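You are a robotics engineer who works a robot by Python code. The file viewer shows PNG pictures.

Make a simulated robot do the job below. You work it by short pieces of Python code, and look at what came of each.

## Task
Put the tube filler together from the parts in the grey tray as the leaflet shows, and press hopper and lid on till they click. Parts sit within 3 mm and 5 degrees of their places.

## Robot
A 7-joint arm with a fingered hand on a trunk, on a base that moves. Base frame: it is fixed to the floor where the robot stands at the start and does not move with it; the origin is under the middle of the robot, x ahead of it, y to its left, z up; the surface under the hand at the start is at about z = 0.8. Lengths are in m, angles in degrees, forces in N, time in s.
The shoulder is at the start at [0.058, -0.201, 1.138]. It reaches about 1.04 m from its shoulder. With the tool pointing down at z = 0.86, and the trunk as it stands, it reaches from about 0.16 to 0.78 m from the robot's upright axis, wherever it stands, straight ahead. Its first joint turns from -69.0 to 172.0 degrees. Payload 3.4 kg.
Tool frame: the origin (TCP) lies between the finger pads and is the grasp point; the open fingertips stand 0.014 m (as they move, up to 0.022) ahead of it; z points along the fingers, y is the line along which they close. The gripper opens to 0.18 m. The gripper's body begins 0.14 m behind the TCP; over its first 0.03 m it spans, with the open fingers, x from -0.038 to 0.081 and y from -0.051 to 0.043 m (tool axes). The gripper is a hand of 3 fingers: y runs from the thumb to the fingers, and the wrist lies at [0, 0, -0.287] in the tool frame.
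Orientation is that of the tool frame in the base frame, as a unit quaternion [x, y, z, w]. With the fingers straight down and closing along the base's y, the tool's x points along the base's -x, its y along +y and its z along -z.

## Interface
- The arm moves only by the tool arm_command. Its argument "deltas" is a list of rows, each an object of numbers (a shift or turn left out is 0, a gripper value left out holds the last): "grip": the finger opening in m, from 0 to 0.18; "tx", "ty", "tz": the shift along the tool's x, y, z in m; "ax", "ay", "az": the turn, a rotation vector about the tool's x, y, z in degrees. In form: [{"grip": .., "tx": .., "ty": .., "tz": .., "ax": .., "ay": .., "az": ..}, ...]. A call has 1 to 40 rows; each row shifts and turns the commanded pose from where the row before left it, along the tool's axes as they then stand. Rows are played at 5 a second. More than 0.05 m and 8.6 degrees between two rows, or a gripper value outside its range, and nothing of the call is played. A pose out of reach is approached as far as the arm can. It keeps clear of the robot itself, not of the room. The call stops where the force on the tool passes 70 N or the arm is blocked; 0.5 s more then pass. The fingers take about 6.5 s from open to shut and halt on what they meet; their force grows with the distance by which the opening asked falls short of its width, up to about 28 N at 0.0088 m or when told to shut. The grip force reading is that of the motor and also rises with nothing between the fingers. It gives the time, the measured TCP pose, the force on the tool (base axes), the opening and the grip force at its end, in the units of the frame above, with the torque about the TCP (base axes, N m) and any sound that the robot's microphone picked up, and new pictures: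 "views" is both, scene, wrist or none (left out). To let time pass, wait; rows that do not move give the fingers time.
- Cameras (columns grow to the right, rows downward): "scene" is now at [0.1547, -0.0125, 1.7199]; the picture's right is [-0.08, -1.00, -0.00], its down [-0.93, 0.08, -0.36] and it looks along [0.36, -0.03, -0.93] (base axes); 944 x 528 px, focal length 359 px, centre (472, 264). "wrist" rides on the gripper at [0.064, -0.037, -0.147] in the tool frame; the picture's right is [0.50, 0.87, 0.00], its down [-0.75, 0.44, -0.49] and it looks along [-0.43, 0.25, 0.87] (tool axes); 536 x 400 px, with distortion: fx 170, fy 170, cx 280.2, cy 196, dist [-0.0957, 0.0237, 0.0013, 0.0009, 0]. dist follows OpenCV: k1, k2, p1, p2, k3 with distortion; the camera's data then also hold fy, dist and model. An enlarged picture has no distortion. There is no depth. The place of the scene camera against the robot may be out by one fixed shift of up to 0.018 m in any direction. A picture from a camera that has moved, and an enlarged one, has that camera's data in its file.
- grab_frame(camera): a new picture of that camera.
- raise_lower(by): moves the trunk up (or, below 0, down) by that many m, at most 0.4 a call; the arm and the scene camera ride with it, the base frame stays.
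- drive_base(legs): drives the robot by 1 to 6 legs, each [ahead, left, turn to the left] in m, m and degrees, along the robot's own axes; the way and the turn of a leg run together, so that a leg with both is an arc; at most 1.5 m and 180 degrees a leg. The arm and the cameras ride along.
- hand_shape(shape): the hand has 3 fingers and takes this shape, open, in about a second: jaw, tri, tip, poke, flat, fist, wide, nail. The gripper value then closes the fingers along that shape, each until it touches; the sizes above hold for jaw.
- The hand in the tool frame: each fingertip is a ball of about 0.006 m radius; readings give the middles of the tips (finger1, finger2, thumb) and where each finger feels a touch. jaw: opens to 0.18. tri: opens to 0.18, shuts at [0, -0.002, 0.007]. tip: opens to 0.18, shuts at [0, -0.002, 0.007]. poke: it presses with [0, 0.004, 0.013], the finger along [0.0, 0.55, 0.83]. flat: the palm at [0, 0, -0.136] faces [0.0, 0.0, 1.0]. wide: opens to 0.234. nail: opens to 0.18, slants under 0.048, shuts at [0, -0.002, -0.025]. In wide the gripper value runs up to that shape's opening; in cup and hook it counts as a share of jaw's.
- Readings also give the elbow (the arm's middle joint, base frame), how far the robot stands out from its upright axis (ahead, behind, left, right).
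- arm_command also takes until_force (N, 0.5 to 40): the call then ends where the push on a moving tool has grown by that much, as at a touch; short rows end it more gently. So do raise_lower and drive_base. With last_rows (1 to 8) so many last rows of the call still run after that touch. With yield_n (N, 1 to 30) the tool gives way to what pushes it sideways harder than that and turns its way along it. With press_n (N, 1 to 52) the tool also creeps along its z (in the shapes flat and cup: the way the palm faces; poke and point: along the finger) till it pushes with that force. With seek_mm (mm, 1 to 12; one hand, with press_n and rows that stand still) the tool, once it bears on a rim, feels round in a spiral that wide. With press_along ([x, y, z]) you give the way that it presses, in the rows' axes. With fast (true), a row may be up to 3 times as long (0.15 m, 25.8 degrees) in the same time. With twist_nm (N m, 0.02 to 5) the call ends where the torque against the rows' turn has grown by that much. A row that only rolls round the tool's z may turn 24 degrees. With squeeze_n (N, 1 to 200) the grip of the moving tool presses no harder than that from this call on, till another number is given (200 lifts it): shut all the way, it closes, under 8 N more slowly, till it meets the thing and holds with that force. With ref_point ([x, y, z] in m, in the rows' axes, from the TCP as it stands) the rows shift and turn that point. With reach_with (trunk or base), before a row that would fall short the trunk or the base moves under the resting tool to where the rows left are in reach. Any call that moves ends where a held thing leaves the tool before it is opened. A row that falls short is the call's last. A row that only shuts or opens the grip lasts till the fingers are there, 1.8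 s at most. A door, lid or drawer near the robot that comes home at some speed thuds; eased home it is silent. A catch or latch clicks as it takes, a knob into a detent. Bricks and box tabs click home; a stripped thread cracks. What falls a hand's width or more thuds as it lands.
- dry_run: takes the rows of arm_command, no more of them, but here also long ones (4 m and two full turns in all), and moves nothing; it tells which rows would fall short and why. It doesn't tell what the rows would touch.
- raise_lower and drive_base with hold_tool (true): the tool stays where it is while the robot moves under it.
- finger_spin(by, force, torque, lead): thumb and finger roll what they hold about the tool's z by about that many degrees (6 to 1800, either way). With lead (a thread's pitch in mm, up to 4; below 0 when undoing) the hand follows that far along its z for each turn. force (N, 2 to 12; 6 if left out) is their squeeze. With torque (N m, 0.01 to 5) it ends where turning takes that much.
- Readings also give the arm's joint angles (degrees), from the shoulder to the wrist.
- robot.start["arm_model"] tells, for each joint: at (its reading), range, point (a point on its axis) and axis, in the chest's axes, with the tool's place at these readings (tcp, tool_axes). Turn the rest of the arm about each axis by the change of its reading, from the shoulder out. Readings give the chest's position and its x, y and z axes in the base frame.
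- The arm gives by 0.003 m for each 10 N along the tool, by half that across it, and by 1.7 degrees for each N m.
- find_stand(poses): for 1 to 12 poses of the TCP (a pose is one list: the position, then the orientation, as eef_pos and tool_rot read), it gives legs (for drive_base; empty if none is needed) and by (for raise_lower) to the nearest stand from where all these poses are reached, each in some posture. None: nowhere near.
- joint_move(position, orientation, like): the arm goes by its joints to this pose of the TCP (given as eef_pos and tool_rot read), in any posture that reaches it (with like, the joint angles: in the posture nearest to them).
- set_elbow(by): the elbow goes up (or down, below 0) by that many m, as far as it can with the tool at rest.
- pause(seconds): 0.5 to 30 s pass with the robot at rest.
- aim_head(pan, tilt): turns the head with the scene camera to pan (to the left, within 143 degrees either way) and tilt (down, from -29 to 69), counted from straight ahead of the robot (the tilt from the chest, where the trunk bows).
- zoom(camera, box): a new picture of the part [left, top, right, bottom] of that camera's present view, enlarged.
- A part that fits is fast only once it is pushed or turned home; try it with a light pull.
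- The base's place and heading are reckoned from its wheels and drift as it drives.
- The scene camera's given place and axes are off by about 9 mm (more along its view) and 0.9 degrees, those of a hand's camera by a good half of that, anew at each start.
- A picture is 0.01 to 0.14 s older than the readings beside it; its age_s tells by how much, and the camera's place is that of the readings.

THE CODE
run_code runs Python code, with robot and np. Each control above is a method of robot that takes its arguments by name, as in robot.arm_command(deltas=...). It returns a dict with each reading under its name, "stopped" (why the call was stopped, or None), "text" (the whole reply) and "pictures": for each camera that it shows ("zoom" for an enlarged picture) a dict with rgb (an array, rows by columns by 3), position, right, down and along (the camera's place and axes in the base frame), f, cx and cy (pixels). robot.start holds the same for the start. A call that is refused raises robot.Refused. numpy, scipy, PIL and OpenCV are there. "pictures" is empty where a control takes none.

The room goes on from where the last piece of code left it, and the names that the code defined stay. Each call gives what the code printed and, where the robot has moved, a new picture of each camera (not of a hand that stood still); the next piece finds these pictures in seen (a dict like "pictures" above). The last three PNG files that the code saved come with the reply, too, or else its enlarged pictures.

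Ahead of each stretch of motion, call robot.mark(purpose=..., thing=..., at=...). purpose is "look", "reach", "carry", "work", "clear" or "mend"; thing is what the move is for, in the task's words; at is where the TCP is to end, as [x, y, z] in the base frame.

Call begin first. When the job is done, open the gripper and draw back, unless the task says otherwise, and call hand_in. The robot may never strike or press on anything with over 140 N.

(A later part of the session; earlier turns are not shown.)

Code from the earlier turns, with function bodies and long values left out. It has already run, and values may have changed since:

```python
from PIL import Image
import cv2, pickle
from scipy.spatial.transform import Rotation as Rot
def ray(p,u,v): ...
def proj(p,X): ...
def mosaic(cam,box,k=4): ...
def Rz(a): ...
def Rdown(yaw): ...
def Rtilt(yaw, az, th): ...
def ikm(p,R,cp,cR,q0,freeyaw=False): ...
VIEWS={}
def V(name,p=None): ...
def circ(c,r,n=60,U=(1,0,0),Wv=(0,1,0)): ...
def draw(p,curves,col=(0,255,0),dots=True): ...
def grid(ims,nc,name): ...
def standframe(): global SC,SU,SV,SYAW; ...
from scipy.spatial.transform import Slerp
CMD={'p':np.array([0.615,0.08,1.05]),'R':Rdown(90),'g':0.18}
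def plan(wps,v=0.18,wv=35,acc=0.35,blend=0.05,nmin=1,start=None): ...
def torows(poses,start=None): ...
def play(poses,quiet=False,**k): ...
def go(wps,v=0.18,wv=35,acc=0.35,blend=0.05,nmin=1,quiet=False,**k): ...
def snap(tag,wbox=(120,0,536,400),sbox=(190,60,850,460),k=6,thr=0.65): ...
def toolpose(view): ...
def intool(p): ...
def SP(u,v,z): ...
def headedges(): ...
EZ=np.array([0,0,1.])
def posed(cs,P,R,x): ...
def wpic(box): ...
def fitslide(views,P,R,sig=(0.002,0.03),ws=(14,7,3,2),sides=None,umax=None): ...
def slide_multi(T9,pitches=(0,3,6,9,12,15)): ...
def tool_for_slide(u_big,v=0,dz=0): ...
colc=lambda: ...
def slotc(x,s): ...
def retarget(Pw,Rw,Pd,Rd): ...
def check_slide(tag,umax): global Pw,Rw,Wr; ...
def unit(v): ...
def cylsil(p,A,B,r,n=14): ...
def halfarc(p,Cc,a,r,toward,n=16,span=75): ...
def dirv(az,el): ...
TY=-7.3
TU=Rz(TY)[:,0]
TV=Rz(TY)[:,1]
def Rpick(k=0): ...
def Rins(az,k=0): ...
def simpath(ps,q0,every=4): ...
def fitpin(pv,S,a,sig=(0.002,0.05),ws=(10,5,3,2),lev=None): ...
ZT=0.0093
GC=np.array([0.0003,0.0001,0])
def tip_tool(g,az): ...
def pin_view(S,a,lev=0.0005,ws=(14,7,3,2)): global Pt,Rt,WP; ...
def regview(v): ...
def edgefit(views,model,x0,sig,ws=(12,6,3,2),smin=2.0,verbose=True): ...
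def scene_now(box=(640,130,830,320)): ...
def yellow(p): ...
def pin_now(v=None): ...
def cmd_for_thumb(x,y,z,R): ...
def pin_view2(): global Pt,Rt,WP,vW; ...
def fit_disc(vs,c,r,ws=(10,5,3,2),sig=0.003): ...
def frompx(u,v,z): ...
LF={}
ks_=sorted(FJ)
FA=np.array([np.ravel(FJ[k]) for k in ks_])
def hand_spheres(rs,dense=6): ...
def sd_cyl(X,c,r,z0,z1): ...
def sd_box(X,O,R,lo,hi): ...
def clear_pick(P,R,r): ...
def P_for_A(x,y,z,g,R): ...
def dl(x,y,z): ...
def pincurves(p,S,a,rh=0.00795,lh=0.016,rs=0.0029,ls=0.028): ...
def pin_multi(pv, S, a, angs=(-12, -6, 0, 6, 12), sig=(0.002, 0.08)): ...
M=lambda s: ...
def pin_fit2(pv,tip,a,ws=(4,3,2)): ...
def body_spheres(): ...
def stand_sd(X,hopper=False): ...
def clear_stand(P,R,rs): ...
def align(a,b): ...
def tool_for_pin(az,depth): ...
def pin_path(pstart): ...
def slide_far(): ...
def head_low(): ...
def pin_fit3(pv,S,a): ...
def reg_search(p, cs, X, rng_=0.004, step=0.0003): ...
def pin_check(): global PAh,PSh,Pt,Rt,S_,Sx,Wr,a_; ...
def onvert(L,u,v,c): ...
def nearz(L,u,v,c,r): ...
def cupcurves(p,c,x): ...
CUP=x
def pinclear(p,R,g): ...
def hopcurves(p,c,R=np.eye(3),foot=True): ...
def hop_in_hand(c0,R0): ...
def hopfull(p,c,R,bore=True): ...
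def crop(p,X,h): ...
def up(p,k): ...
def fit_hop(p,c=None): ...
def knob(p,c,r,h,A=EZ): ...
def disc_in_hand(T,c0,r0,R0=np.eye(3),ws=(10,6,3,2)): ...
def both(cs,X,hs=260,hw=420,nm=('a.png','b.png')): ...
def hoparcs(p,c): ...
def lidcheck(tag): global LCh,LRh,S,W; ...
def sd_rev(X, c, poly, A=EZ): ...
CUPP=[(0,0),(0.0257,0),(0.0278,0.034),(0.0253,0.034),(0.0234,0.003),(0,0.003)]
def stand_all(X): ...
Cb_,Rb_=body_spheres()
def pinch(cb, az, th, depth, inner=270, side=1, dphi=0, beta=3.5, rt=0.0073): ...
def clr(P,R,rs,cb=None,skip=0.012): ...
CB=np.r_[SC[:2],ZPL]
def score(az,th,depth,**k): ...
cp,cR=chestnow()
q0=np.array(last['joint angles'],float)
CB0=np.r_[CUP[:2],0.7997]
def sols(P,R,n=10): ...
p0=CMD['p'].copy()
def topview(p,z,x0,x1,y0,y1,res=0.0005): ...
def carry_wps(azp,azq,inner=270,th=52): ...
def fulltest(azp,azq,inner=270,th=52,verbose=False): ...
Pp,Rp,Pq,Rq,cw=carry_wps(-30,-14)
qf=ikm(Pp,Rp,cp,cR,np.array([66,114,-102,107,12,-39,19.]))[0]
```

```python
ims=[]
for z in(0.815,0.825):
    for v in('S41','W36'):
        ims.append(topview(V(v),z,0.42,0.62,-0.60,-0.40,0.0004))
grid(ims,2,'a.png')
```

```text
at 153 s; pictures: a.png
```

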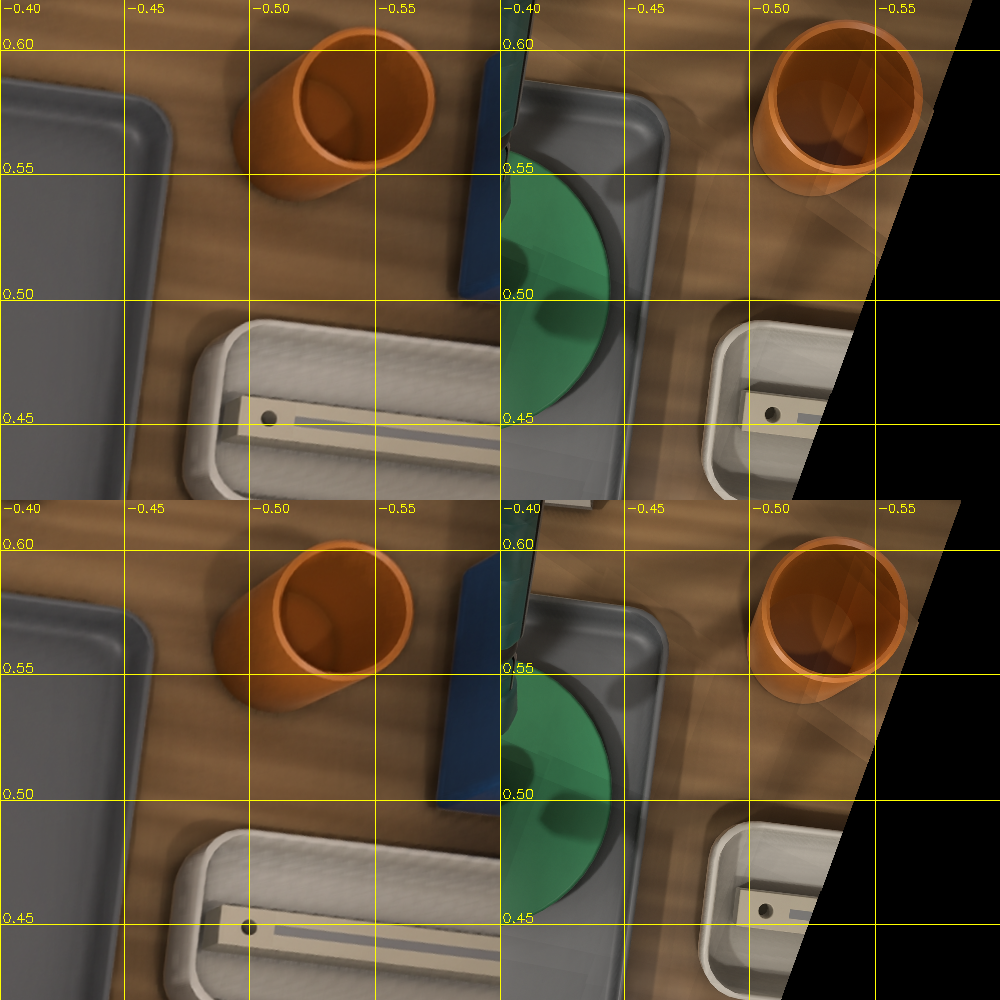

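```python
RT_=Rz(TY)
def rbox(X,corner,lo,hi,z1,rr):
    d=(X-np.r_[corner,0])@RT_;c=(np.array(lo)+hi)/2;h=(np.array(hi)-lo)/2-rr
    q=np.abs(d[:,:2]-c)-h;a=np.linalg.norm(np.maximum(q,0),axis=1)+np.minimum(q.max(1),0)-rr;b=X[:,2]-z1
    return np.hypot(np.maximum(a,0),np.maximum(b,0))+np.minimum(np.maximum(a,b),0)
def corner(pf,ps): return (TU[:2]*(TU[:2]@pf)+TV[:2]*(TV[:2]@ps))
TCORN=corner([0.589,-0.40],[0.565,-0.469]);WCORN=corner([0.492,-0.505],[0.47,-0.484])
def pick_sd(X):
    n=-TU*np.cos(np.radians(30))+EZ*0.5
    return {'tray':rbox(X,TCORN,[-0.28,0],[0,0.41],0.8155,0.018),'white':rbox(X,WCORN,[-0.08,-0.25],[0,0],0.8165,0.018),'sealer':rbox(X,[0.506,-0.594],[0,-0.3],[0.1,0],0.865,0.002),'table':X[:,2]-0.7997,'leaf':(X-[0.635,-0.437,0.8])@n}
def pclr(P,R,rs):
    Cs,Rr,ID=hand_spheres(rs,8);X=P+np.vstack([Cs,Cb_])@R.T;RR=np.r_[Rr,Rb_]
    o={k:float((v-RR).min())*1000 for k,v in pick_sd(X).items()}
    d=sd_rev(X[:len(Cs)],CB0,CUPP)-Rr
    for j in range(3): o['cup%d'%j]=float(d[ID==j].min())*1000
    return o
rnd=lambda o,n=4:[(k,round(v,1)) for k,v in sorted(o.items(),key=lambda t:t[1])[:n]]
for th in(48,50,52):
    for az in(-30,-15,-5,5,15,25):
        P,R=pinch(CB0,az,th,0.008,inner=150);q,e,m,_=ikm(P,R,cp,cR,np.array([128,127,-106,97,-110,52,-150.]))
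        print(th,az,rnd(pclr(P,R,0.0144),6),np.round(q),round(e,4),round(m))
for th in(48,50,52):
    for az in(-20,-14,-8,-4,0): print(th,az,rnd(score(az,th,0.008,inner=150),5))
```

```text
48 -30 [('tray', -7.4), ('cup2', 2.1), ('cup0', 2.5), ('cup1', 4.3), ('table', 6.3), ('leaf', 33.0)] [  79.  116.  -94.   92. -120.   29. -103.] 0.0 31
48 -15 [('tray', -1.9), ('cup2', 2.1), ('cup0', 2.5), ('cup1', 4.3), ('table', 6.3), ('white', 34.7)] [ 101.  122. -109.   85.  -88.   26. -158.] 0.0 14
48 -5 [('cup2', 2.1), ('cup0', 2.5), ('cup1', 4.3), ('tray', 5.7), ('table', 6.3), ('white', 20.1)] [ 118.  126. -111.   84.  -90.   38. -172.] 0.0118 0
48 5 [('cup2', 2.1), ('cup0', 2.5), ('cup1', 4.3), ('table', 6.3), ('white', 8.5), ('tray', 15.3)] [ 113.  126. -110.   87.  -90.   38. -172.] 0.0346 0
48 15 [('cup2', 2.1), ('white', 2.3), ('cup0', 2.5), ('cup1', 4.3), ('table', 6.3), ('sealer', 20.6)] [ 107.  124. -108.   90.  -90.   36. -172.] 0.0572 0
48 25 [('white', 0.5), ('cup2', 2.1), ('cup0', 2.5), ('cup1', 4.3), ('table', 6.3), ('sealer', 15.0)] [  98.  123. -105.   93.  -90.   31. -172.] 0.079 0
50 -30 [('tray', -8.3), ('cup2', 2.0), ('cup0', 2.5), ('cup1', 3.5), ('table', 5.5), ('leaf', 33.5)] [  80.  117.  -95.   93. -125.   28.  -99.] 0.0 30
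50 -15 [('tray', -3.0), ('cup2', 2.0), ('cup0', 2.5), ('cup1', 3.5), ('table', 5.5), ('white', 33.5)] [ 102.  123. -110.   85.  -88.   24. -159.] 0.0001 13
50 -5 [('cup2', 2.0), ('cup0', 2.5), ('cup1', 3.5), ('tray', 5.1), ('table', 5.5), ('white', 18.3)] [ 118.  127. -112.   85.  -90.   35. -172.] 0.0132 0
50 5 [('cup2', 2.0), ('cup0', 2.5), ('cup1', 3.5), ('table', 5.5), ('white', 6.2), ('tray', 15.3)] [ 113.  126. -110.   88.  -90.   35. -172.] 0.036 0
50 15 [('white', 0.3), ('cup2', 2.0), ('cup0', 2.5), ('cup1', 3.5), ('table', 5.5), ('sealer', 18.9)] [ 107.  125. -109.   91.  -90.   33. -172.] 0.0585 0
50 25 [('white', -1.1), ('cup2', 2.0), ('cup0', 2.5), ('cup1', 3.5), ('table', 5.5), ('sealer', 12.9)] [  99.  124. -106.   94.  -90.   29. -172.] 0.0805 0
52 -30 [('tray', -8.5), ('cup2', 2.0), ('cup0', 2.5), ('cup1', 2.7), ('table', 4.7), ('leaf', 33.9)] [  86.  118.  -98.   94. -130.   29.  -97.] 0.0 29
52 -15 [('tray', -3.9), ('cup2', 2.0), ('cup0', 2.5), ('cup1', 2.7), ('table', 4.7), ('white', 32.1)] [ 104.  124. -112.   86.  -88.   21. -160.] 0.0001 12
52 -5 [('cup2', 2.0), ('cup0', 2.5), ('cup1', 2.7), ('tray', 4.5), ('table', 4.7), ('white', 16.5)] [ 118.  128. -113.   86.  -90.   33. -172.] 0.0147 0
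52 5 [('cup2', 2.0), ('cup0', 2.5), ('cup1', 2.7), ('white', 4.0), ('table', 4.7), ('tray', 15.3)] [ 114.  127. -111.   89.  -90.   33. -172.] 0.0374 0
52 15 [('white', -1.4), ('cup2', 2.0), ('cup0', 2.5), ('cup1', 2.7), ('table', 4.7), ('sealer', 17.3)] [ 108.  126. -109.   91.  -90.   31. -172.] 0.06 0
52 25 [('white', -3.4), ('cup2', 2.0), ('cup0', 2.5), ('cup1', 2.7), ('table', 4.7), ('sealer', 10.9)] [  99.  124. -107.   94.  -90.   26. -172.] 0.0819 0
48 -20 [('nozzle', 0.2), ('cup', 5.1), ('ring', 6.9), ('handle', 8.7), ('plate', 10.9)]
48 -14 [('nozzle', 0.2), ('cup', 5.1), ('ring', 6.9), ('handle', 8.3), ('plate', 10.9)]
48 -8 [('nozzle', 0.2), ('cup', 5.1), ('ring', 6.9), ('handle', 7.3), ('head', 9.1)]
48 -4 [('nozzle', 0.2), ('cup', 5.1), ('ring', 6.9), ('handle', 6.9), ('head', 7.7)]
48 0 [('nozzle', 0.2), ('cup', 5.1), ('head', 5.9), ('ring', 6.9), ('handle', 8.2)]
50 -20 [('nozzle', 0.9), ('cup', 4.2), ('ring', 6.7), ('plate', 10.2), ('head', 12.3)]
50 -14 [('nozzle', 0.9), ('cup', 4.2), ('ring', 6.7), ('plate', 10.2), ('head', 11.0)]
50 -8 [('nozzle', 0.9), ('cup', 4.2), ('ring', 6.7), ('head', 9.0), ('plate', 10.2)]
50 -4 [('nozzle', 0.9), ('cup', 4.2), ('ring', 6.7), ('head', 7.4), ('plate', 10.2)]
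50 0 [('nozzle', 0.9), ('cup', 4.2), ('head', 5.5), ('ring', 6.7), ('plate', 10.2)]
52 -20 [('nozzle', 1.6), ('cup', 3.3), ('ring', 6.4), ('plate', 9.6), ('head', 12.7)]
52 -14 [('nozzle', 1.6), ('cup', 3.3), ('ring', 6.4), ('plate', 9.6), ('head', 11.1)]
52 -8 [('nozzle', 1.6), ('cup', 3.3), ('ring', 6.4), ('head', 8.9), ('plate', 9.6)]
52 -4 [('nozzle', 1.6), ('cup', 3.3), ('ring', 6.4), ('head', 7.1), ('plate', 9.6)]
52 0 [('nozzle', 1.6), ('cup', 3.3), ('head', 4.9), ('ring', 6.4), ('plate', 9.6)]
at 153 s; pictures: none, as the robot has not moved
```

```python
for az in(-60,-75,-90,-105,-120):
    P,R=pinch(CB0,az,50,0.008,inner=150);q,e,m,_=ikm(P,R,cp,cR,np.array([128,127,-106,97,-150,70,-70.]))
    print(az,rnd(pclr(P,R,0.0144),6),np.round(q),round(e,4),round(m))
def ft2(azp,azq,inner,th=50,n=40,show=False):
    Pp,Rp,Pq,Rq,cw=carry_wps(azp,azq,inner,th)
    sl=Slerp([0,1],Rot.from_matrix([CMD['R'],Rp]))
    wp=[(p0+[0,0,0.04],CMD['R'],None),(np.array([0.51,0.22,1.11]),sl(0.2).as_matrix(),None),(np.array([0.58,-0.2,1.0]),sl(0.7).as_matrix(),None),(Pp+[0,0,0.06],Rp,None),(Pp,Rp,None)]
    a=plan(wp,v=0.2);b=plan(cw,v=0.2,start=dict(p=Pp,R=Rp,g=0.02));ps=a[::-1][::2][::-1]+b[::-1][::2][::-1]
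    print(azp,azq,inner,len(a[::2]),len(ps),robot.dry_run(deltas=torows(ps))['text'].split('\n')[0])
for azp in(-15,-8,-3,2): ft2(azp,-8,150)
ft2(0,-8,30);ft2(0,-8,270);ft2(-100,-8,150)
```

```text
-60 [('tray', -1.1), ('cup2', 2.0), ('cup0', 2.5), ('cup1', 3.5), ('table', 5.5), ('leaf', 23.1)] [  72.  103.  -82.   92. -138.   63.  -65.] 0.0 26
-75 [('cup2', 2.0), ('cup0', 2.5), ('cup1', 3.5), ('table', 5.5), ('tray', 16.1), ('leaf', 17.7)] [  60.   95.  -68.   83. -137.   76.  -57.] 0.0 27
-90 [('leaf', 0.3), ('cup2', 2.0), ('cup0', 2.5), ('cup1', 3.5), ('table', 5.5), ('tray', 35.9)] [ 100.   86. -104.   70. -136.   86.  -53.] 0.0 28
-105 [('leaf', -28.9), ('cup2', 2.0), ('cup0', 2.5), ('cup1', 3.5), ('table', 5.5), ('tray', 39.5)] [ 101.   75. -111.   51. -127.   89.  -49.] 0.0 26
-120 [('leaf', -50.4), ('cup2', 2.0), ('cup0', 2.5), ('cup1', 3.5), ('table', 5.5), ('tray', 39.4)] [  90.   61.  -97.   19. -128.   91.  -54.] 0.0001 17
-15 -8 150 15 32 every row is in reach
-8 -8 150 15 32 would fall short: row 15, 16, 17 (row 15: joint 7 at its end (1 is at the shoulder); short by 0.028 m and 2.0 degrees; another posture of the arm reaches the last pose; with reach_with the robot looks for a place from which the rows are in reach)
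-3 -8 150 15 32 would fall short: row 14, 15, 16, 17, 18 (row 14: joint 7 at its end (1 is at the shoulder); short by 0.045 m and 4.0 degrees; another posture of the arm reaches the last pose; with reach_with the robot looks for a place from which the rows are in reach)
2 -8 150 15 32 would fall short: row 13, 14, 15, 16, 17, 18 (row 13: joint 7 at its end (1 is at the shoulder); short by 0.015 m and 2.0 degrees; another posture of the arm reaches the last pose; with reach_with the robot looks for a place from which the rows are in reach)
0 -8 30 15 32 every row is in reach
0 -8 270 15 32 would fall short: row 25, 26, 27, 28, 29, 30, 31, 32 (row 25: joint 6, 7 at its end (1 is at the shoulder); short by 0.018 m and 0.0 degrees; another posture of the arm reaches the last pose; with reach_with the robot looks for a place from which the rows are in reach)
-100 -8 150 15 32 every row is in reach
at 153 s; pictures: scene, wrist
```

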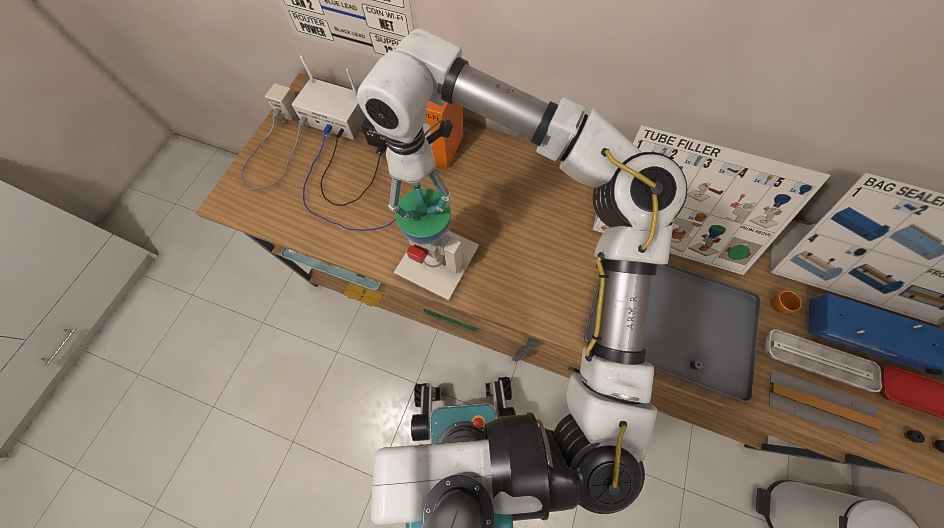

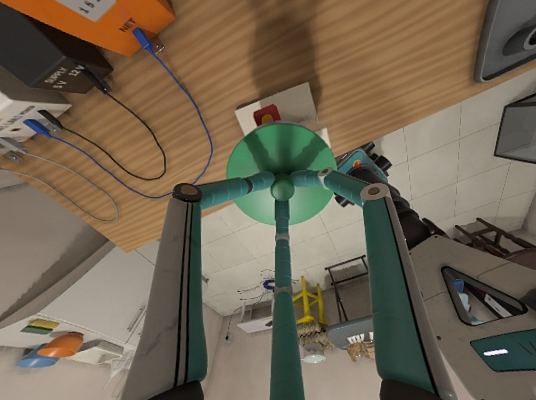

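```python
TH=51;AZP=-71
Pp,Rp=pinch(CB0,AZP,TH,0.008,inner=150)
hov=Pp+[0,0,0.030]-np.array([0.002,0,0.001])
sl=Slerp([0,1],Rot.from_matrix([CMD['R'],Rp]))
wps=[(p0+[0,0,0.042],None,0.036),(np.array([0.505,0.27,1.115]),Rdown(120),0.032),(np.array([0.55,-0.12,1.02]),Rtilt(143,-48,22),0.02),(hov+[-0.003,0.012,0.04],Rp,0.016),(hov,None,None)]
ps=plan(wps,v=0.2,blend=0.07);print(len(ps),robot.dry_run(deltas=torows(ps))['text'])
q=simpath(ps,q0,3)
for p,R,g in ps[:8]:
    Cs,Rr,ID=hand_spheres(0.036/2+0.0064);X=p+Cs@R.T;print(np.round(p,3),round(1000*(sd_cyl(X,SC,0.011,1.0,1.08)-Rr).min(),1),round(1000*(sd_cyl(X,SC,0.059,1.0,1.06)-Rr).min(),1))
for p,R,g in ps[-12:]+[(Pp,Rp,0.016)]:
    print(np.round(p,3),rnd(pclr(p,R,g/2+0.0064),7),'body-leaf',round(1000*(pick_sd(p+Cb_@R.T)['leaf']-Rb_).min()))
```

```text
29 every row is in reach
fingertips at the last pose, as now bent (base frame): [[0.61, -0.524, 0.867], [0.584, -0.524, 0.858], [0.603, -0.508, 0.848]]
0 [123.  16. -93.  77. -67.  99.  52.] 0.0 0.0 elbow [0.45 0.06 1.3 ] wrist [0.48 0.4  1.37]
3 [126.  24. -92.  80. -66. 103.  48.] 0.0 0.0 elbow [0.45 0.01 1.31] wrist [0.49 0.35 1.41]
6 [126.  39. -92.  91. -69. 106.  40.] 0.0 0.0 elbow [ 0.44 -0.09  1.29] wrist [0.5  0.24 1.39]
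9 [127.  53. -94. 101. -76. 110.  27.] 0.0 0.0 elbow [ 0.41 -0.18  1.26] wrist [0.5  0.15 1.36]
12 [128.  67. -96. 108. -86. 113.  10.] 0.0 0.0 elbow [ 0.35 -0.25  1.23] wrist [0.49 0.06 1.33]
15 [129.  82. -97. 112. -99. 113. -11.] 0.0 0.0 elbow [ 0.29 -0.31  1.18] wrist [ 0.48 -0.03  1.29]
18 [ 128.   91.  -99.  110. -113.  112.  -33.] 0.0 0.0 elbow [ 0.24 -0.33  1.15] wrist [ 0.5  -0.1   1.24]
21 [ 124.   97. -101.  105. -128.  106.  -53.] 0.0 0.0 elbow [ 0.21 -0.34  1.13] wrist [ 0.51 -0.17  1.18]
24 [ 119.  101. -104.   98. -140.   94.  -67.] 0.0 0.0 elbow [ 0.18 -0.35  1.12] wrist [ 0.53 -0.25  1.12]
27 [ 116.  101. -110.   90. -144.   81.  -68.] 0.0 0.0 elbow [ 0.18 -0.35  1.12] wrist [ 0.53 -0.3   1.05]
28 [ 115.  101. -111.   89. -144.   80.  -68.] 0.0 0.0 elbow [ 0.18 -0.35  1.12] wrist [ 0.53 -0.3   1.04]
[0.482 0.404 1.085] 7.0 7.1
[0.482 0.404 1.105] 13.4 26.9
[0.485 0.386 1.12 ] 22.8 41.5
[0.492 0.347 1.118] 36.4 40.0
[0.498 0.308 1.116] 68.5 43.5
[0.504 0.27  1.112] 103.0 67.1
[0.509 0.231 1.105] 137.3 98.9
[0.514 0.193 1.096] 172.5 131.8
[ 0.557 -0.186  0.999] [('tray', 162.5), ('leaf', 170.8), ('table', 178.3), ('cup0', 333.2), ('white', 338.5), ('cup1', 341.5), ('cup2', 353.8)] body-leaf 223
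[ 0.561 -0.223  0.988] [('tray', 150.9), ('leaf', 157.5), ('table', 166.7), ('cup0', 295.6), ('white', 301.6), ('cup1', 301.7), ('cup2', 314.0)] body-leaf 207
[ 0.565 -0.26   0.976] [('tray', 138.3), ('leaf', 144.3), ('table', 154.1), ('cup0', 258.4), ('cup1', 262.3), ('white', 265.2), ('cup2', 274.3)] body-leaf 190
[ 0.569 -0.298  0.964] [('tray', 125.9), ('leaf', 131.1), ('table', 141.7), ('cup0', 221.8), ('cup1', 223.2), ('white', 230.2), ('cup2', 234.8)] body-leaf 174
[ 0.573 -0.335  0.953] [('tray', 113.5), ('leaf', 117.9), ('table', 129.3), ('cup1', 184.8), ('cup0', 185.9), ('cup2', 195.6), ('white', 197.2)] body-leaf 158
[ 0.577 -0.372  0.941] [('tray', 101.2), ('leaf', 104.7), ('table', 117.0), ('cup1', 147.4), ('cup0', 151.2), ('cup2', 156.8), ('white', 167.0)] body-leaf 141
[ 0.581 -0.41   0.929] [('tray', 89.0), ('leaf', 91.5), ('table', 104.8), ('cup1', 111.8), ('cup0', 118.8), ('cup2', 119.0), ('white', 141.1)] body-leaf 125
[ 0.585 -0.447  0.917] [('tray', 77.4), ('leaf', 78.4), ('cup1', 80.3), ('cup2', 83.3), ('cup0', 90.6), ('table', 92.7), ('white', 121.0)] body-leaf 109
[ 0.589 -0.484  0.906] [('cup2', 52.9), ('cup1', 58.5), ('leaf', 65.3), ('tray', 66.6), ('cup0', 69.8), ('table', 80.4), ('sealer', 102.8)] body-leaf 93
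[ 0.592 -0.506  0.886] [('cup2', 27.9), ('cup1', 40.5), ('tray', 48.4), ('cup0', 48.7), ('leaf', 50.4), ('table', 59.7), ('sealer', 76.9)] body-leaf 77
[ 0.593 -0.512  0.866] [('cup2', 8.9), ('cup1', 23.9), ('cup0', 29.9), ('tray', 33.2), ('leaf', 38.9), ('table', 40.6), ('sealer', 69.7)] body-leaf 65
[ 0.594 -0.514  0.86 ] [('cup2', 3.0), ('cup1', 18.6), ('cup0', 23.6), ('tray', 28.6), ('table', 34.1), ('leaf', 35.0), ('sealer', 67.8)] body-leaf 61
[ 0.596 -0.514  0.831] [('cup2', 2.0), ('cup0', 2.5), ('cup1', 3.1), ('table', 5.1), ('tray', 10.1), ('leaf', 18.8), ('white', 57.4)] body-leaf 45
at 153 s; pictures: scene, wrist
```

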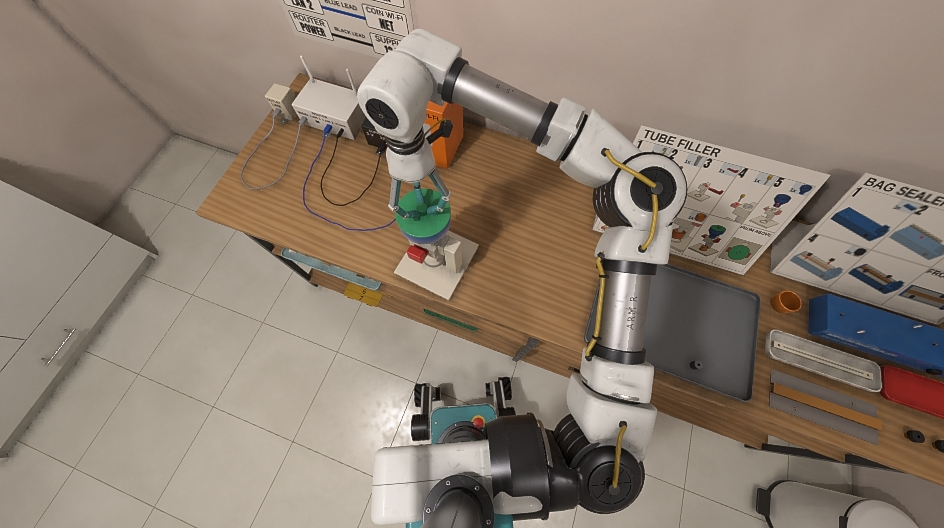

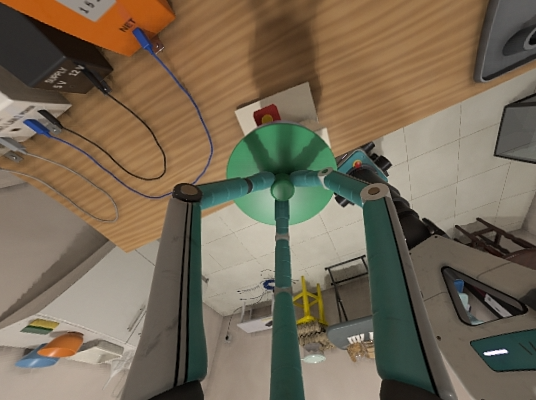

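```python
hov=Pp+[0,0,0.036]-np.array([0.001,0,0.001])
wps=[(p0+[0,0,0.042],None,0.036),(np.array([0.505,0.27,1.115]),Rdown(120),0.032),(np.array([0.55,-0.12,1.015]),Rtilt(143,-45,20),0.02),(hov+[-0.003,0.012,0.036],Rp,0.016),(hov,None,None)]
t=robot.dry_run(deltas=torows(plan(wps,v=0.2,blend=0.07)))['text'];print(t)
if t.startswith('every row'):
    robot.mark(purpose='clear',thing='lid',at=list(p0+[0,0,-0.002]))
    r=play([(p0+[0,0,-0.002],CMD['R'],0.019),(p0+[0,0,-0.002],CMD['R'],0.036)],quiet=True);print(r['finger_gap'],r['ft_force'],r.get('heard'))
    if r['finger_gap']>0.031:
        robot.mark(purpose='reach',thing='cup',at=list(hov))
        r=go(wps,v=0.2,blend=0.07)
```

```text
every row is in reach
fingertips at the last pose, as now bent (base frame): [[0.611, -0.524, 0.873], [0.585, -0.523, 0.863], [0.604, -0.508, 0.853]]
0.0368 [0.5, 0.3, -0.2] None
time: 161.1
eef_pos: [0.5984, -0.5137, 0.8676]
tool_rot: [0.901, -0.073, 0.154, 0.4]
ft_force: [0.6, 0.2, -0.8]
wrist_torque: [0.02, 0.03, 0.03]
finger_gap: 0.0158
finger_force: 0.0
shape: jaw
fingertips: [[0.0133, 0.0075, 0.0058], [-0.0124, 0.0071, 0.0072], [0.0007, -0.0142, 0.0062]]
joint angles: [125.9, 101.8, -116.8, 90.7, -146.3, 84.0, -70.7]
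elbow: [0.1806, -0.3508, 1.1008]
joints allow a turn about the tool's z of: [260.0, -100.0]
stopped None | cmd [ 0.5948 -0.5144  0.8659] err mm [3.6 0.7 1.7] deg [ 0.38 -0.04  0.14] chest [0.0271, 0.2034, 1.1403]
at 161 s; pictures: scene, wrist
```

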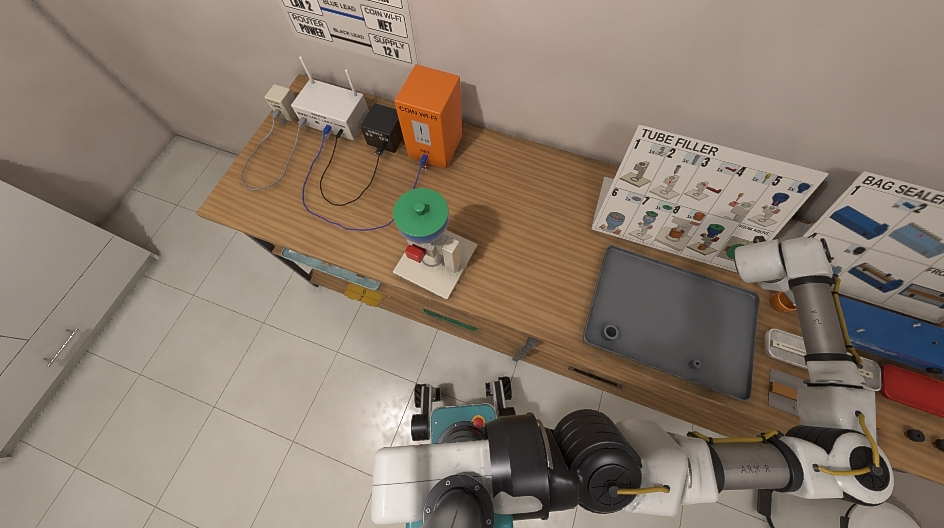

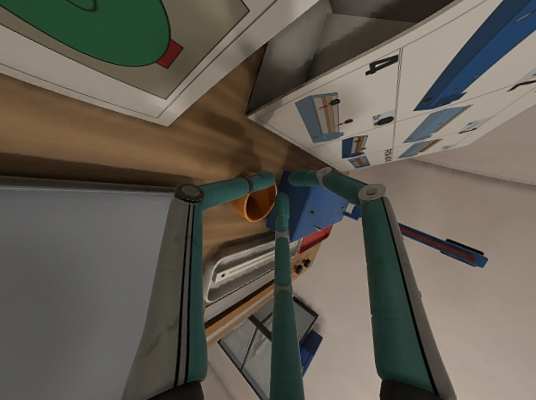

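```python
snap('42',wbox=(150,90,400,300));regview('S42');S=V('S42');W=V('W42')
Pt,Rt=toolpose('W42');print(Pt,np.degrees(Rot.from_matrix(Rt@CMD['R'].T).as_rotvec()))
def cupc(p,cb,A=EZ,nb=30):
    U=unit(np.cross(A,[0.01,1,0.02]));Wv=np.cross(A,U);c=cb+A*0.0338
    return [circ(c,0.0278,80,U,Wv),circ(c,0.0253,80,U,Wv),halfarc(p,cb,A,0.0257,True,nb)]
xc,_=edgefit([W],lambda x,k:cupc(W,CB0+x),[0,0,0],[0.002,0.002,0.002],ws=(6,4,3,2));print(xc*1000)
def rot90(im): return np.ascontiguousarray(np.rot90(im))
def drawsph(p,im,X,Rr,col=(255,0,0)):
    uv=proj(p,X);d=(X-p['position'])@np.array(p['along'])
    for (u,v),dd,rr in zip(uv,d,Rr): cv2.circle(im,(int((u-.5)*16),int((v-.5)*16)),int(p['f']*rr/dd*16),col,1,cv2.LINE_AA,4)
    return im
a=up(crop(W,(CUP[:3]+Pt)/2,260),2);im=draw(a,cupc(a,CB0+xc))
Cs,Rr,ID=hand_spheres(0.0143,2);m=Cs[:,2]>-0.03;drawsph(a,im,(Pt+Cs@Rt.T)[m],Rr[m])
Image.fromarray(rot90(im)).save('a.png')
a=up(crop(S,SP(0,0,0.0),340),1.5)
Image.fromarray(draw(a,[circ(SP(0,0,0.1038),0.0587,80),circ(np.r_[SC[:2],0.8162],0.0323),circ(np.r_[SC[:2],0.8162],0.0273)]+headedges())).save('b.png')
```

```text
W 0
S 74
reg S42 74 [ 0.03  0.03 -0.04 -0.   -0.   -0.  ] 0.05
[ 0.5986 -0.5121  0.8671] [ 0.3394 -0.0133  0.1455]
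edgefit n [122] med 0.79 inl 0.56 sd [0.13 0.23 0.19]
[0.9912 1.2997 0.1541]
at 161 s; pictures: a.png, b.png
```

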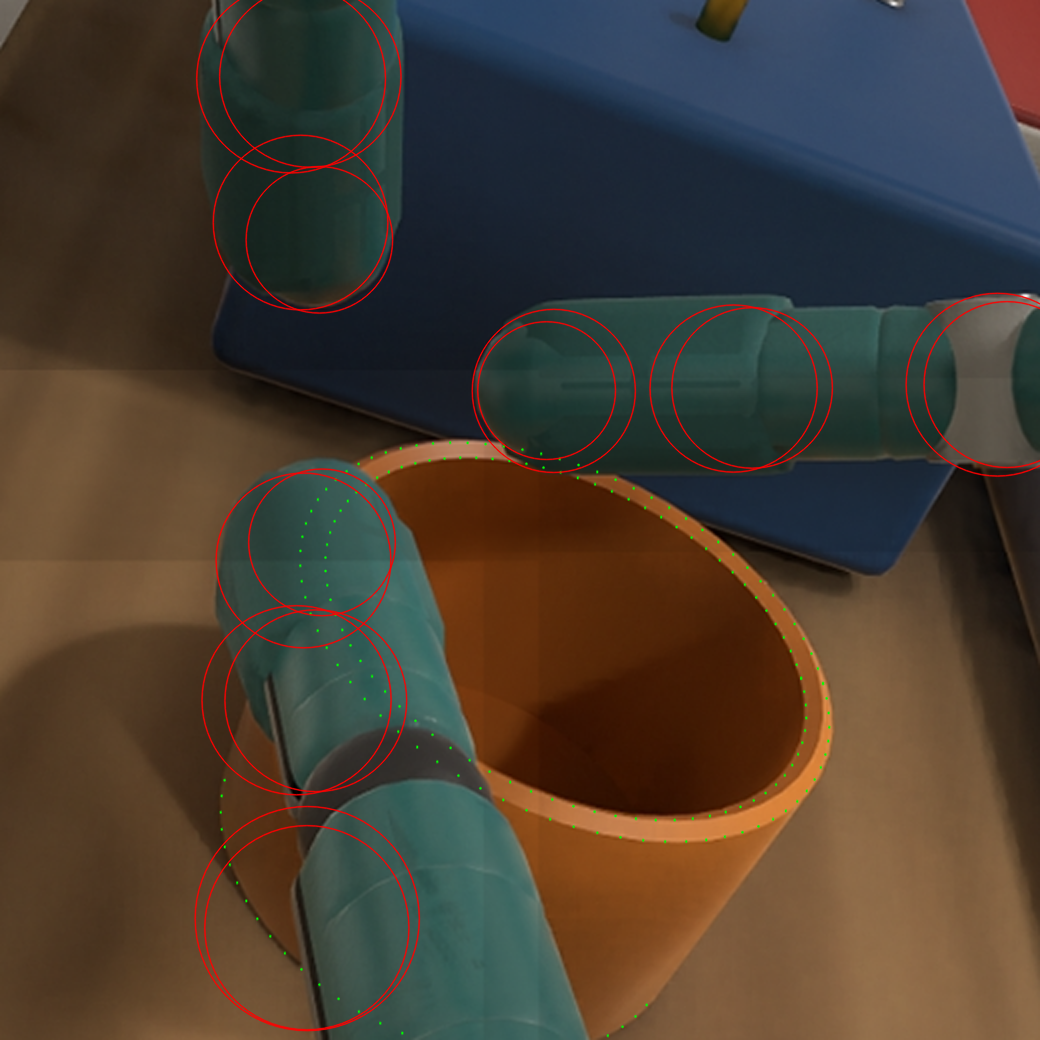

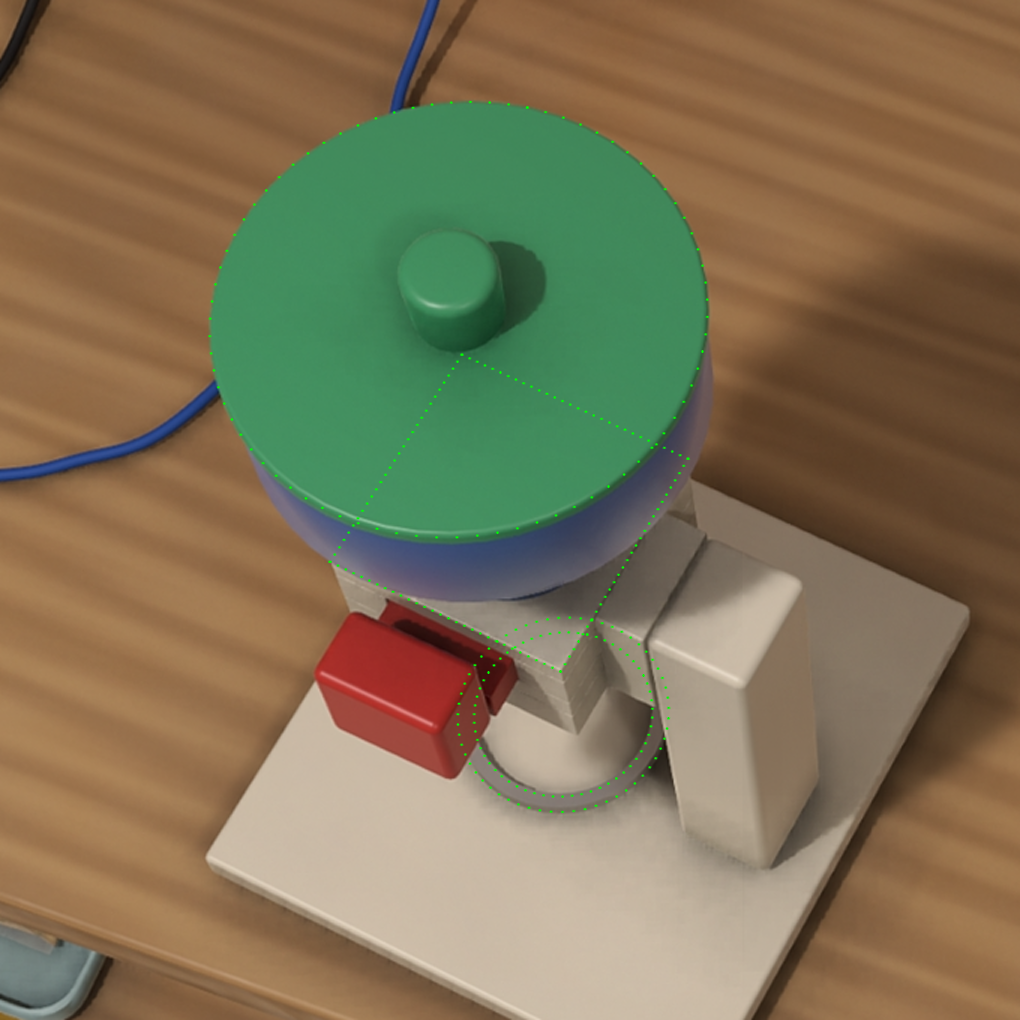

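```python
Wf=mosaic('wrist',[150,130,400,330],6);T=intool(Wf)
im=np.ascontiguousarray((np.asarray(T['rgb'])*1.6).clip(0,255).astype(np.uint8))
Cs,Rr,ID=hand_spheres(0.0143,2);m=Cs[:,2]>-0.08;drawsph(T,im,Cs[m],Rr[m])
Image.fromarray(im).save('a.png');print(im.shape)
S_=V('S38');P_,R_=toolpose('W38');a=up(crop(S_,P_+[0,0,0.02],250),2);im=draw(a,[]);Cs,Rr,ID=hand_spheres(0.0158,2);m=Cs[:,2]>-0.08;drawsph(a,im,(P_+Cs@R_.T)[m],Rr[m]);Image.fromarray(im).save('b.png')
```

```text
(1341, 1738, 3)
at 161 s; pictures: a.png, b.png
```

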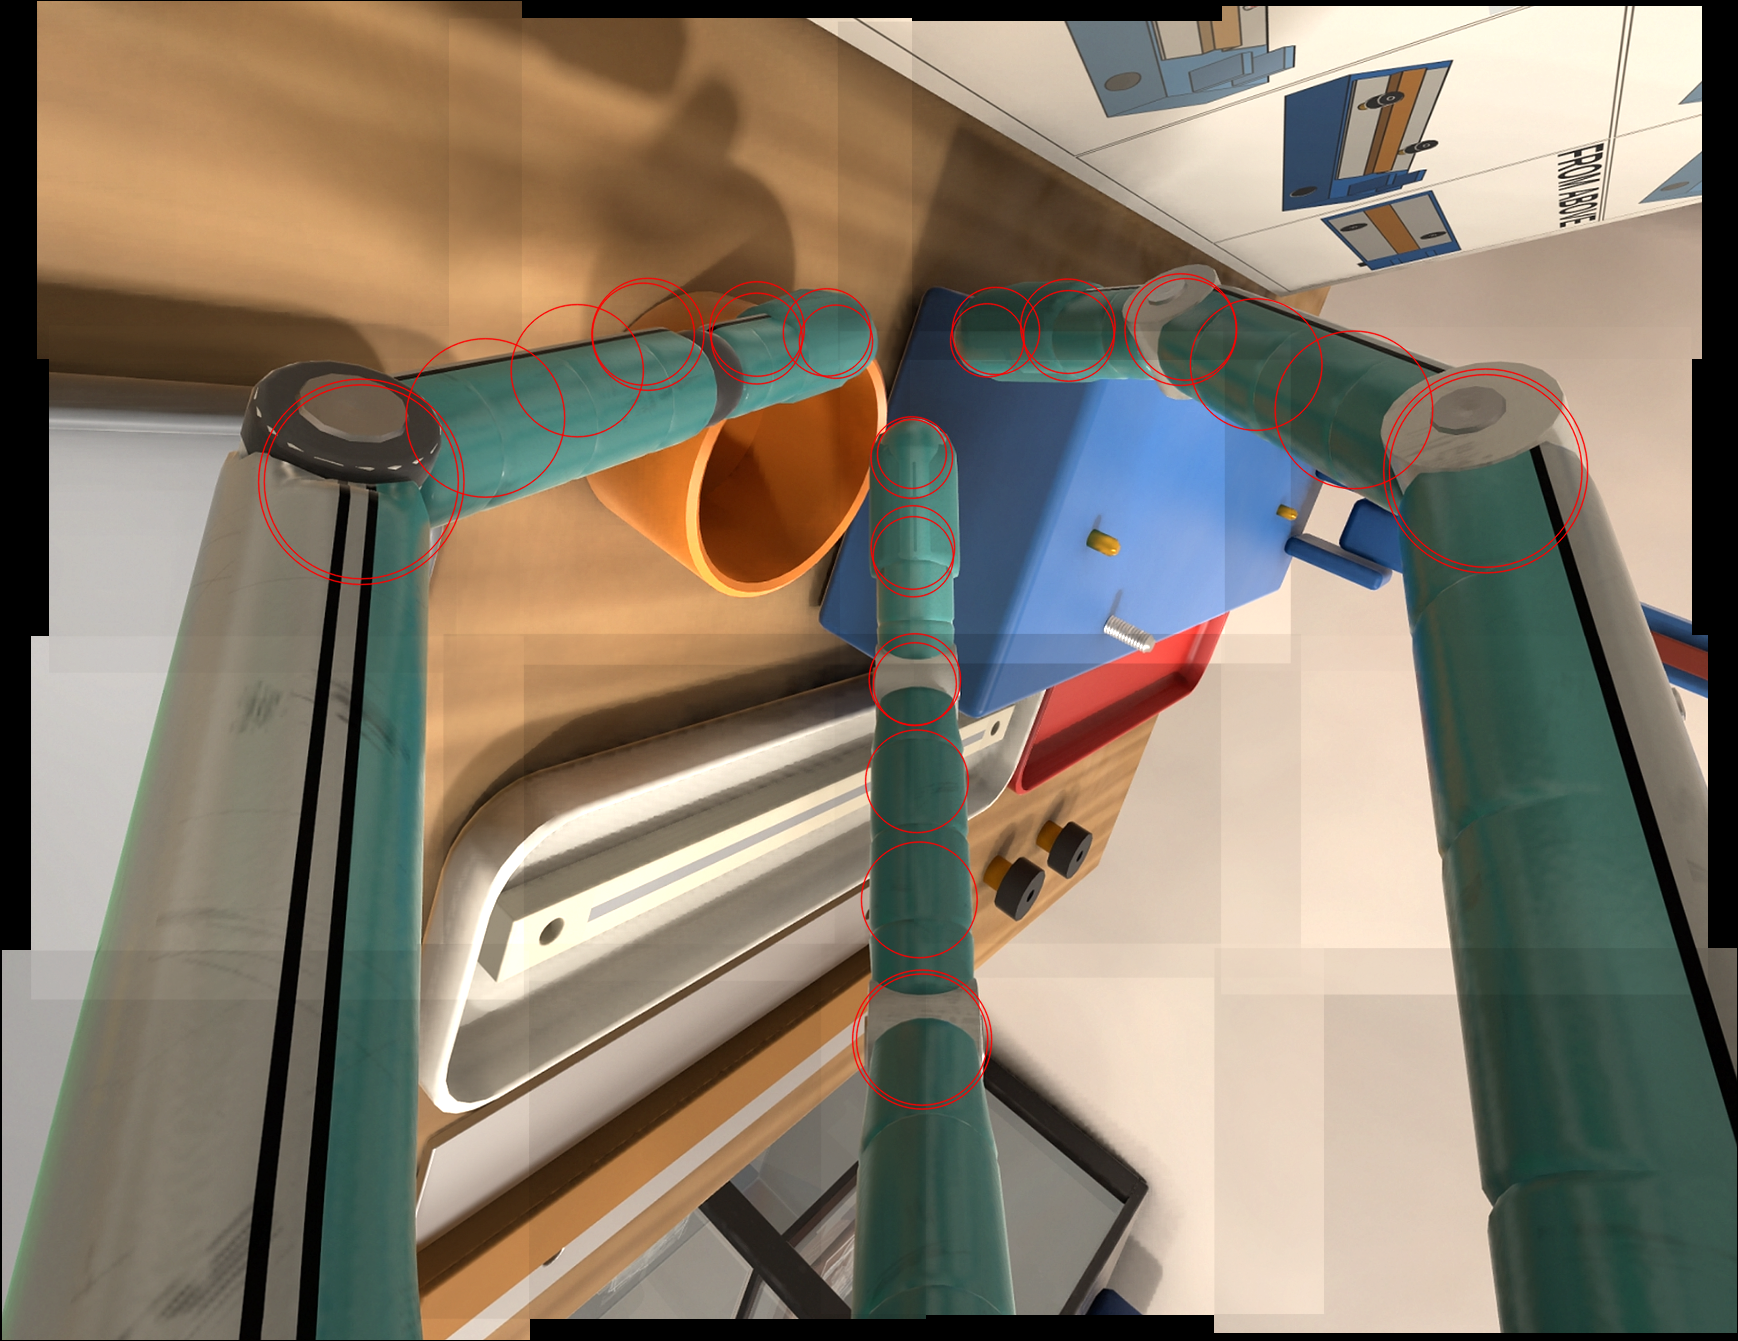

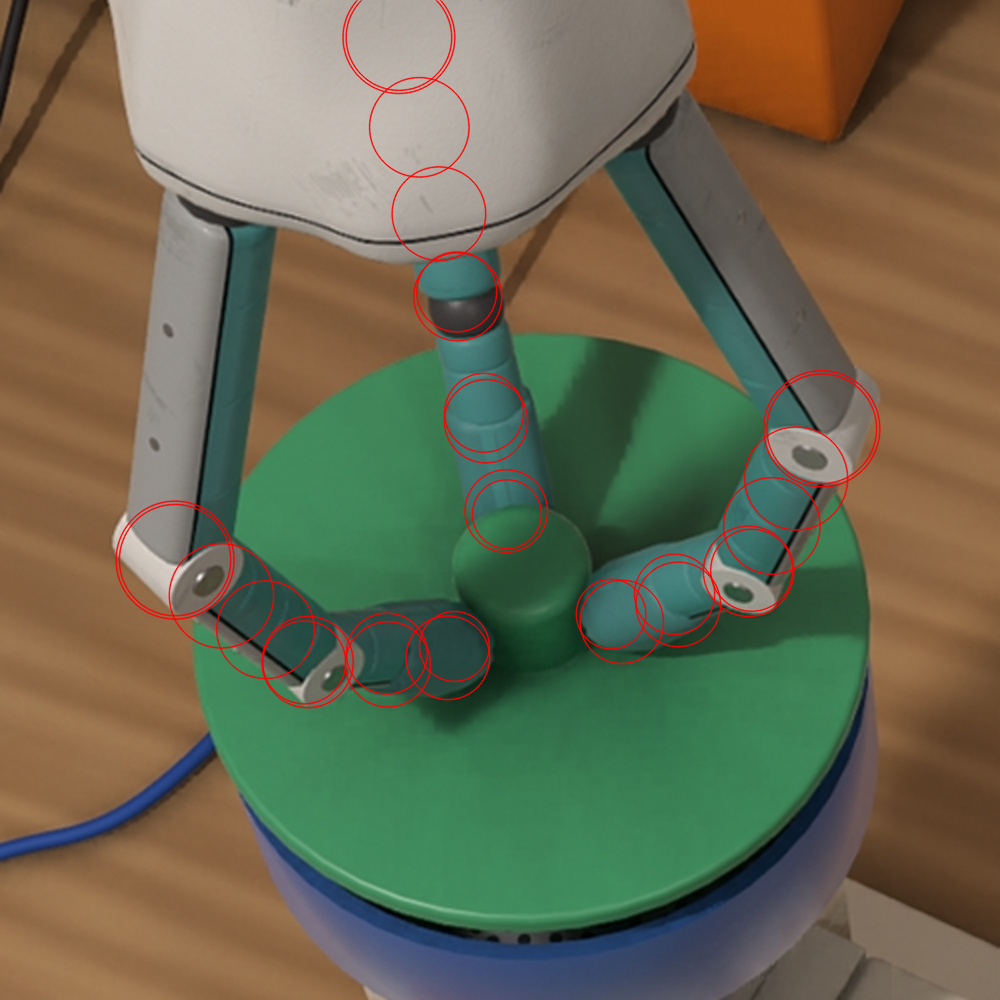

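```python
o,d=ray(T,685,381);X=o+d*(GC[0]-o[0])/d[0];print(X*1000)
f=[np.interp(0.0143,ks_,FA[:,i]) for i in range(4)];DTH=np.array([-X[1],X[2]])-f[:2];print(DTH)
def hand_spheres(rs,dense=6):
    if np.isscalar(rs): rs=[rs]*3
    Cs=[];Rr=[];ID=[]
    for j,(az,r) in enumerate(zip((30,150,270),rs)):
        n=Rz(az)[:,0];f=[np.interp(r,ks_,FA[:,i]) for i in range(4)]
        tip=np.array([r,ZT]);dip=np.array(f[:2])+(DTH if j==2 else 0);pip=np.array(f[2:]);base=np.array([0.032,-0.137])
        d=unit(dip-tip);out=np.array([-d[1],d[0]])
        pts=[(tip,0.006)]+[(tip+out*0.0018+d*s,0.0072) for s in np.linspace(0,0.016,dense)]+[(tip+d*s,0.0068) for s in np.linspace(0.018,0.039,dense)]+[(dip+(pip-dip)*s,0.0075+0.001*s) for s in np.linspace(0,1,dense+2)]+[(pip+(base-pip)*s,0.009) for s in np.linspace(0,1,dense+3)]
        for p,rr in pts: Cs.append(GC+n*p[0]+EZ*p[1]);Rr.append(rr);ID.append(j)
    return np.array(Cs),np.array(Rr),np.array(ID)
for dz in(0.036,0.03,0.024,0.016,0.008,0):
    print(dz,rnd(pclr(Pp+EZ*dz,Rp,0.0143),5),rnd(pclr(Pp+EZ*dz+Rz(AZP+90)[:,0]*0.0007,Rp,0.0143),3))
print('closed',rnd(pclr(Pp,Rp,0.0073),5))
Ptrue=Pt-xc;print('true-cmd',(Ptrue-CMD['p'])*1000,'true-target',(Ptrue-Pp)*1000)
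```

```text
[  0.3    -34.3758 -25.1585]
[-0.0069 -0.0073]
0.036 [('cup2', 10.5), ('cup1', 23.5), ('cup0', 30.7), ('leaf', 37.5), ('tray', 41.3)] [('cup2', 10.8), ('cup1', 23.2), ('cup0', 30.9)]
0.03 [('cup2', 5.4), ('cup1', 18.2), ('cup0', 24.9), ('leaf', 34.5), ('tray', 35.9)] [('cup2', 5.9), ('cup1', 17.9), ('cup0', 25.2)]
0.024 [('cup2', 1.6), ('cup1', 13.4), ('cup0', 19.3), ('tray', 30.5), ('table', 30.7)] [('cup2', 2.2), ('cup1', 12.9), ('cup0', 19.5)]
0.016 [('cup2', 1.0), ('cup1', 8.1), ('cup0', 12.0), ('table', 22.7), ('tray', 23.6)] [('cup2', 1.6), ('cup1', 7.5), ('cup0', 12.3)]
0.008 [('cup2', 1.5), ('cup0', 5.6), ('cup1', 6.0), ('table', 14.7), ('tray', 17.2)] [('cup2', 2.1), ('cup1', 5.3), ('cup0', 6.1)]
0 [('cup2', 1.9), ('cup0', 2.2), ('cup1', 3.1), ('table', 6.7), ('tray', 11.4)] [('cup2', 2.6), ('cup0', 2.9), ('cup1', 3.3)]
closed [('cup2', -2.2), ('cup0', -2.1), ('cup1', -1.5), ('table', 11.6), ('tray', 13.6)]
true-cmd [2.7984 1.0295 1.0509] true-target [ 1.7984  1.0295 36.0509]
at 161 s; pictures: none, as the robot has not moved
```

```python
pg=Pp+Rz(AZP+90)[:,0]*0.0013-np.array([0.0023,0.0007,0.0013])
robot.mark(purpose='reach',thing='cup',at=list(pg))
r=go([(pg,None,None)],v=0.04)
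def cup_view(tag,cb_t,A_t,sa=0.005,ws=(8,5,3,2),name='a.png',rs=None):
    Wf=mosaic('wrist',[200,130,360,270],6);T=intool(Wf)
    U=unit(np.cross(A_t,[0,0,1]));Wv=np.cross(A_t,U)
    c0=cb_t+A_t*0.0338
    def pose(x): A=unit(A_t+U*x[3]+Wv*x[4]);return c0+x[:3]-A*0.0338,A
    x,_=edgefit([T],lambda x,k:cupc(T,*pose(x),nb=50),[0]*5,[0.002]*3+[sa]*2,ws=ws);cb,A=pose(x)
    a=up(crop(T,cb+A*0.025,270),1.9);a['rgb']=(a['rgb']*1.3).clip(0,255).astype(np.uint8);im=draw(a,cupc(a,cb,A))
    if rs: Cs,Rr,ID=hand_spheres(rs,2);m=Rr==0.006;drawsph(a,im,Cs[m],Rr[m])
    Image.fromarray(rot90(im)).save(name)
    return cb,A,T
cbt0=Rp.T@(CB0-Pp);At0=Rp.T@EZ
cbt,At,T=cup_view('43',cbt0,At0,rs=0.0143)
print('cup offset from plan (a,s,z) mm',Rz(AZP).T@Rp@(cbt-cbt0)*1000,np.degrees(Rz(AZP).T@Rp@At)[:2])
```

```text
time: 162.6
eef_pos: [0.5992, -0.5154, 0.8312]
tool_rot: [0.9, -0.074, 0.152, 0.401]
ft_force: [-0.5, -0.2, -0.1]
wrist_torque: [0.01, -0.02, 0.01]
finger_gap: 0.0158
finger_force: 0.0
shape: jaw
fingertips: [[0.0133, 0.0075, 0.0058], [-0.0124, 0.0071, 0.0072], [0.0007, -0.0142, 0.0062]]
joint angles: [122.9, 100.1, -120.4, 88.9, -145.7, 79.8, -65.6]
elbow: [0.1882, -0.3487, 1.108]
joints allow a turn about the tool's z of: [250.0, -110.0]
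stopped None | cmd [ 0.5947 -0.5147  0.8296] err mm [ 4.5 -0.7  1.6] deg [ 0.26  0.11 -0.09] chest [0.0272, 0.2034, 1.1403]
edgefit n [70] med 0.75 inl 0.63 sd [0.17 0.1  0.26 2.91 3.02]
cup offset from plan (a,s,z) mm [-1.4092  0.7935  1.3296] [0.0877 0.0633]
at 163 s; pictures: scene, wrist, a.png
```

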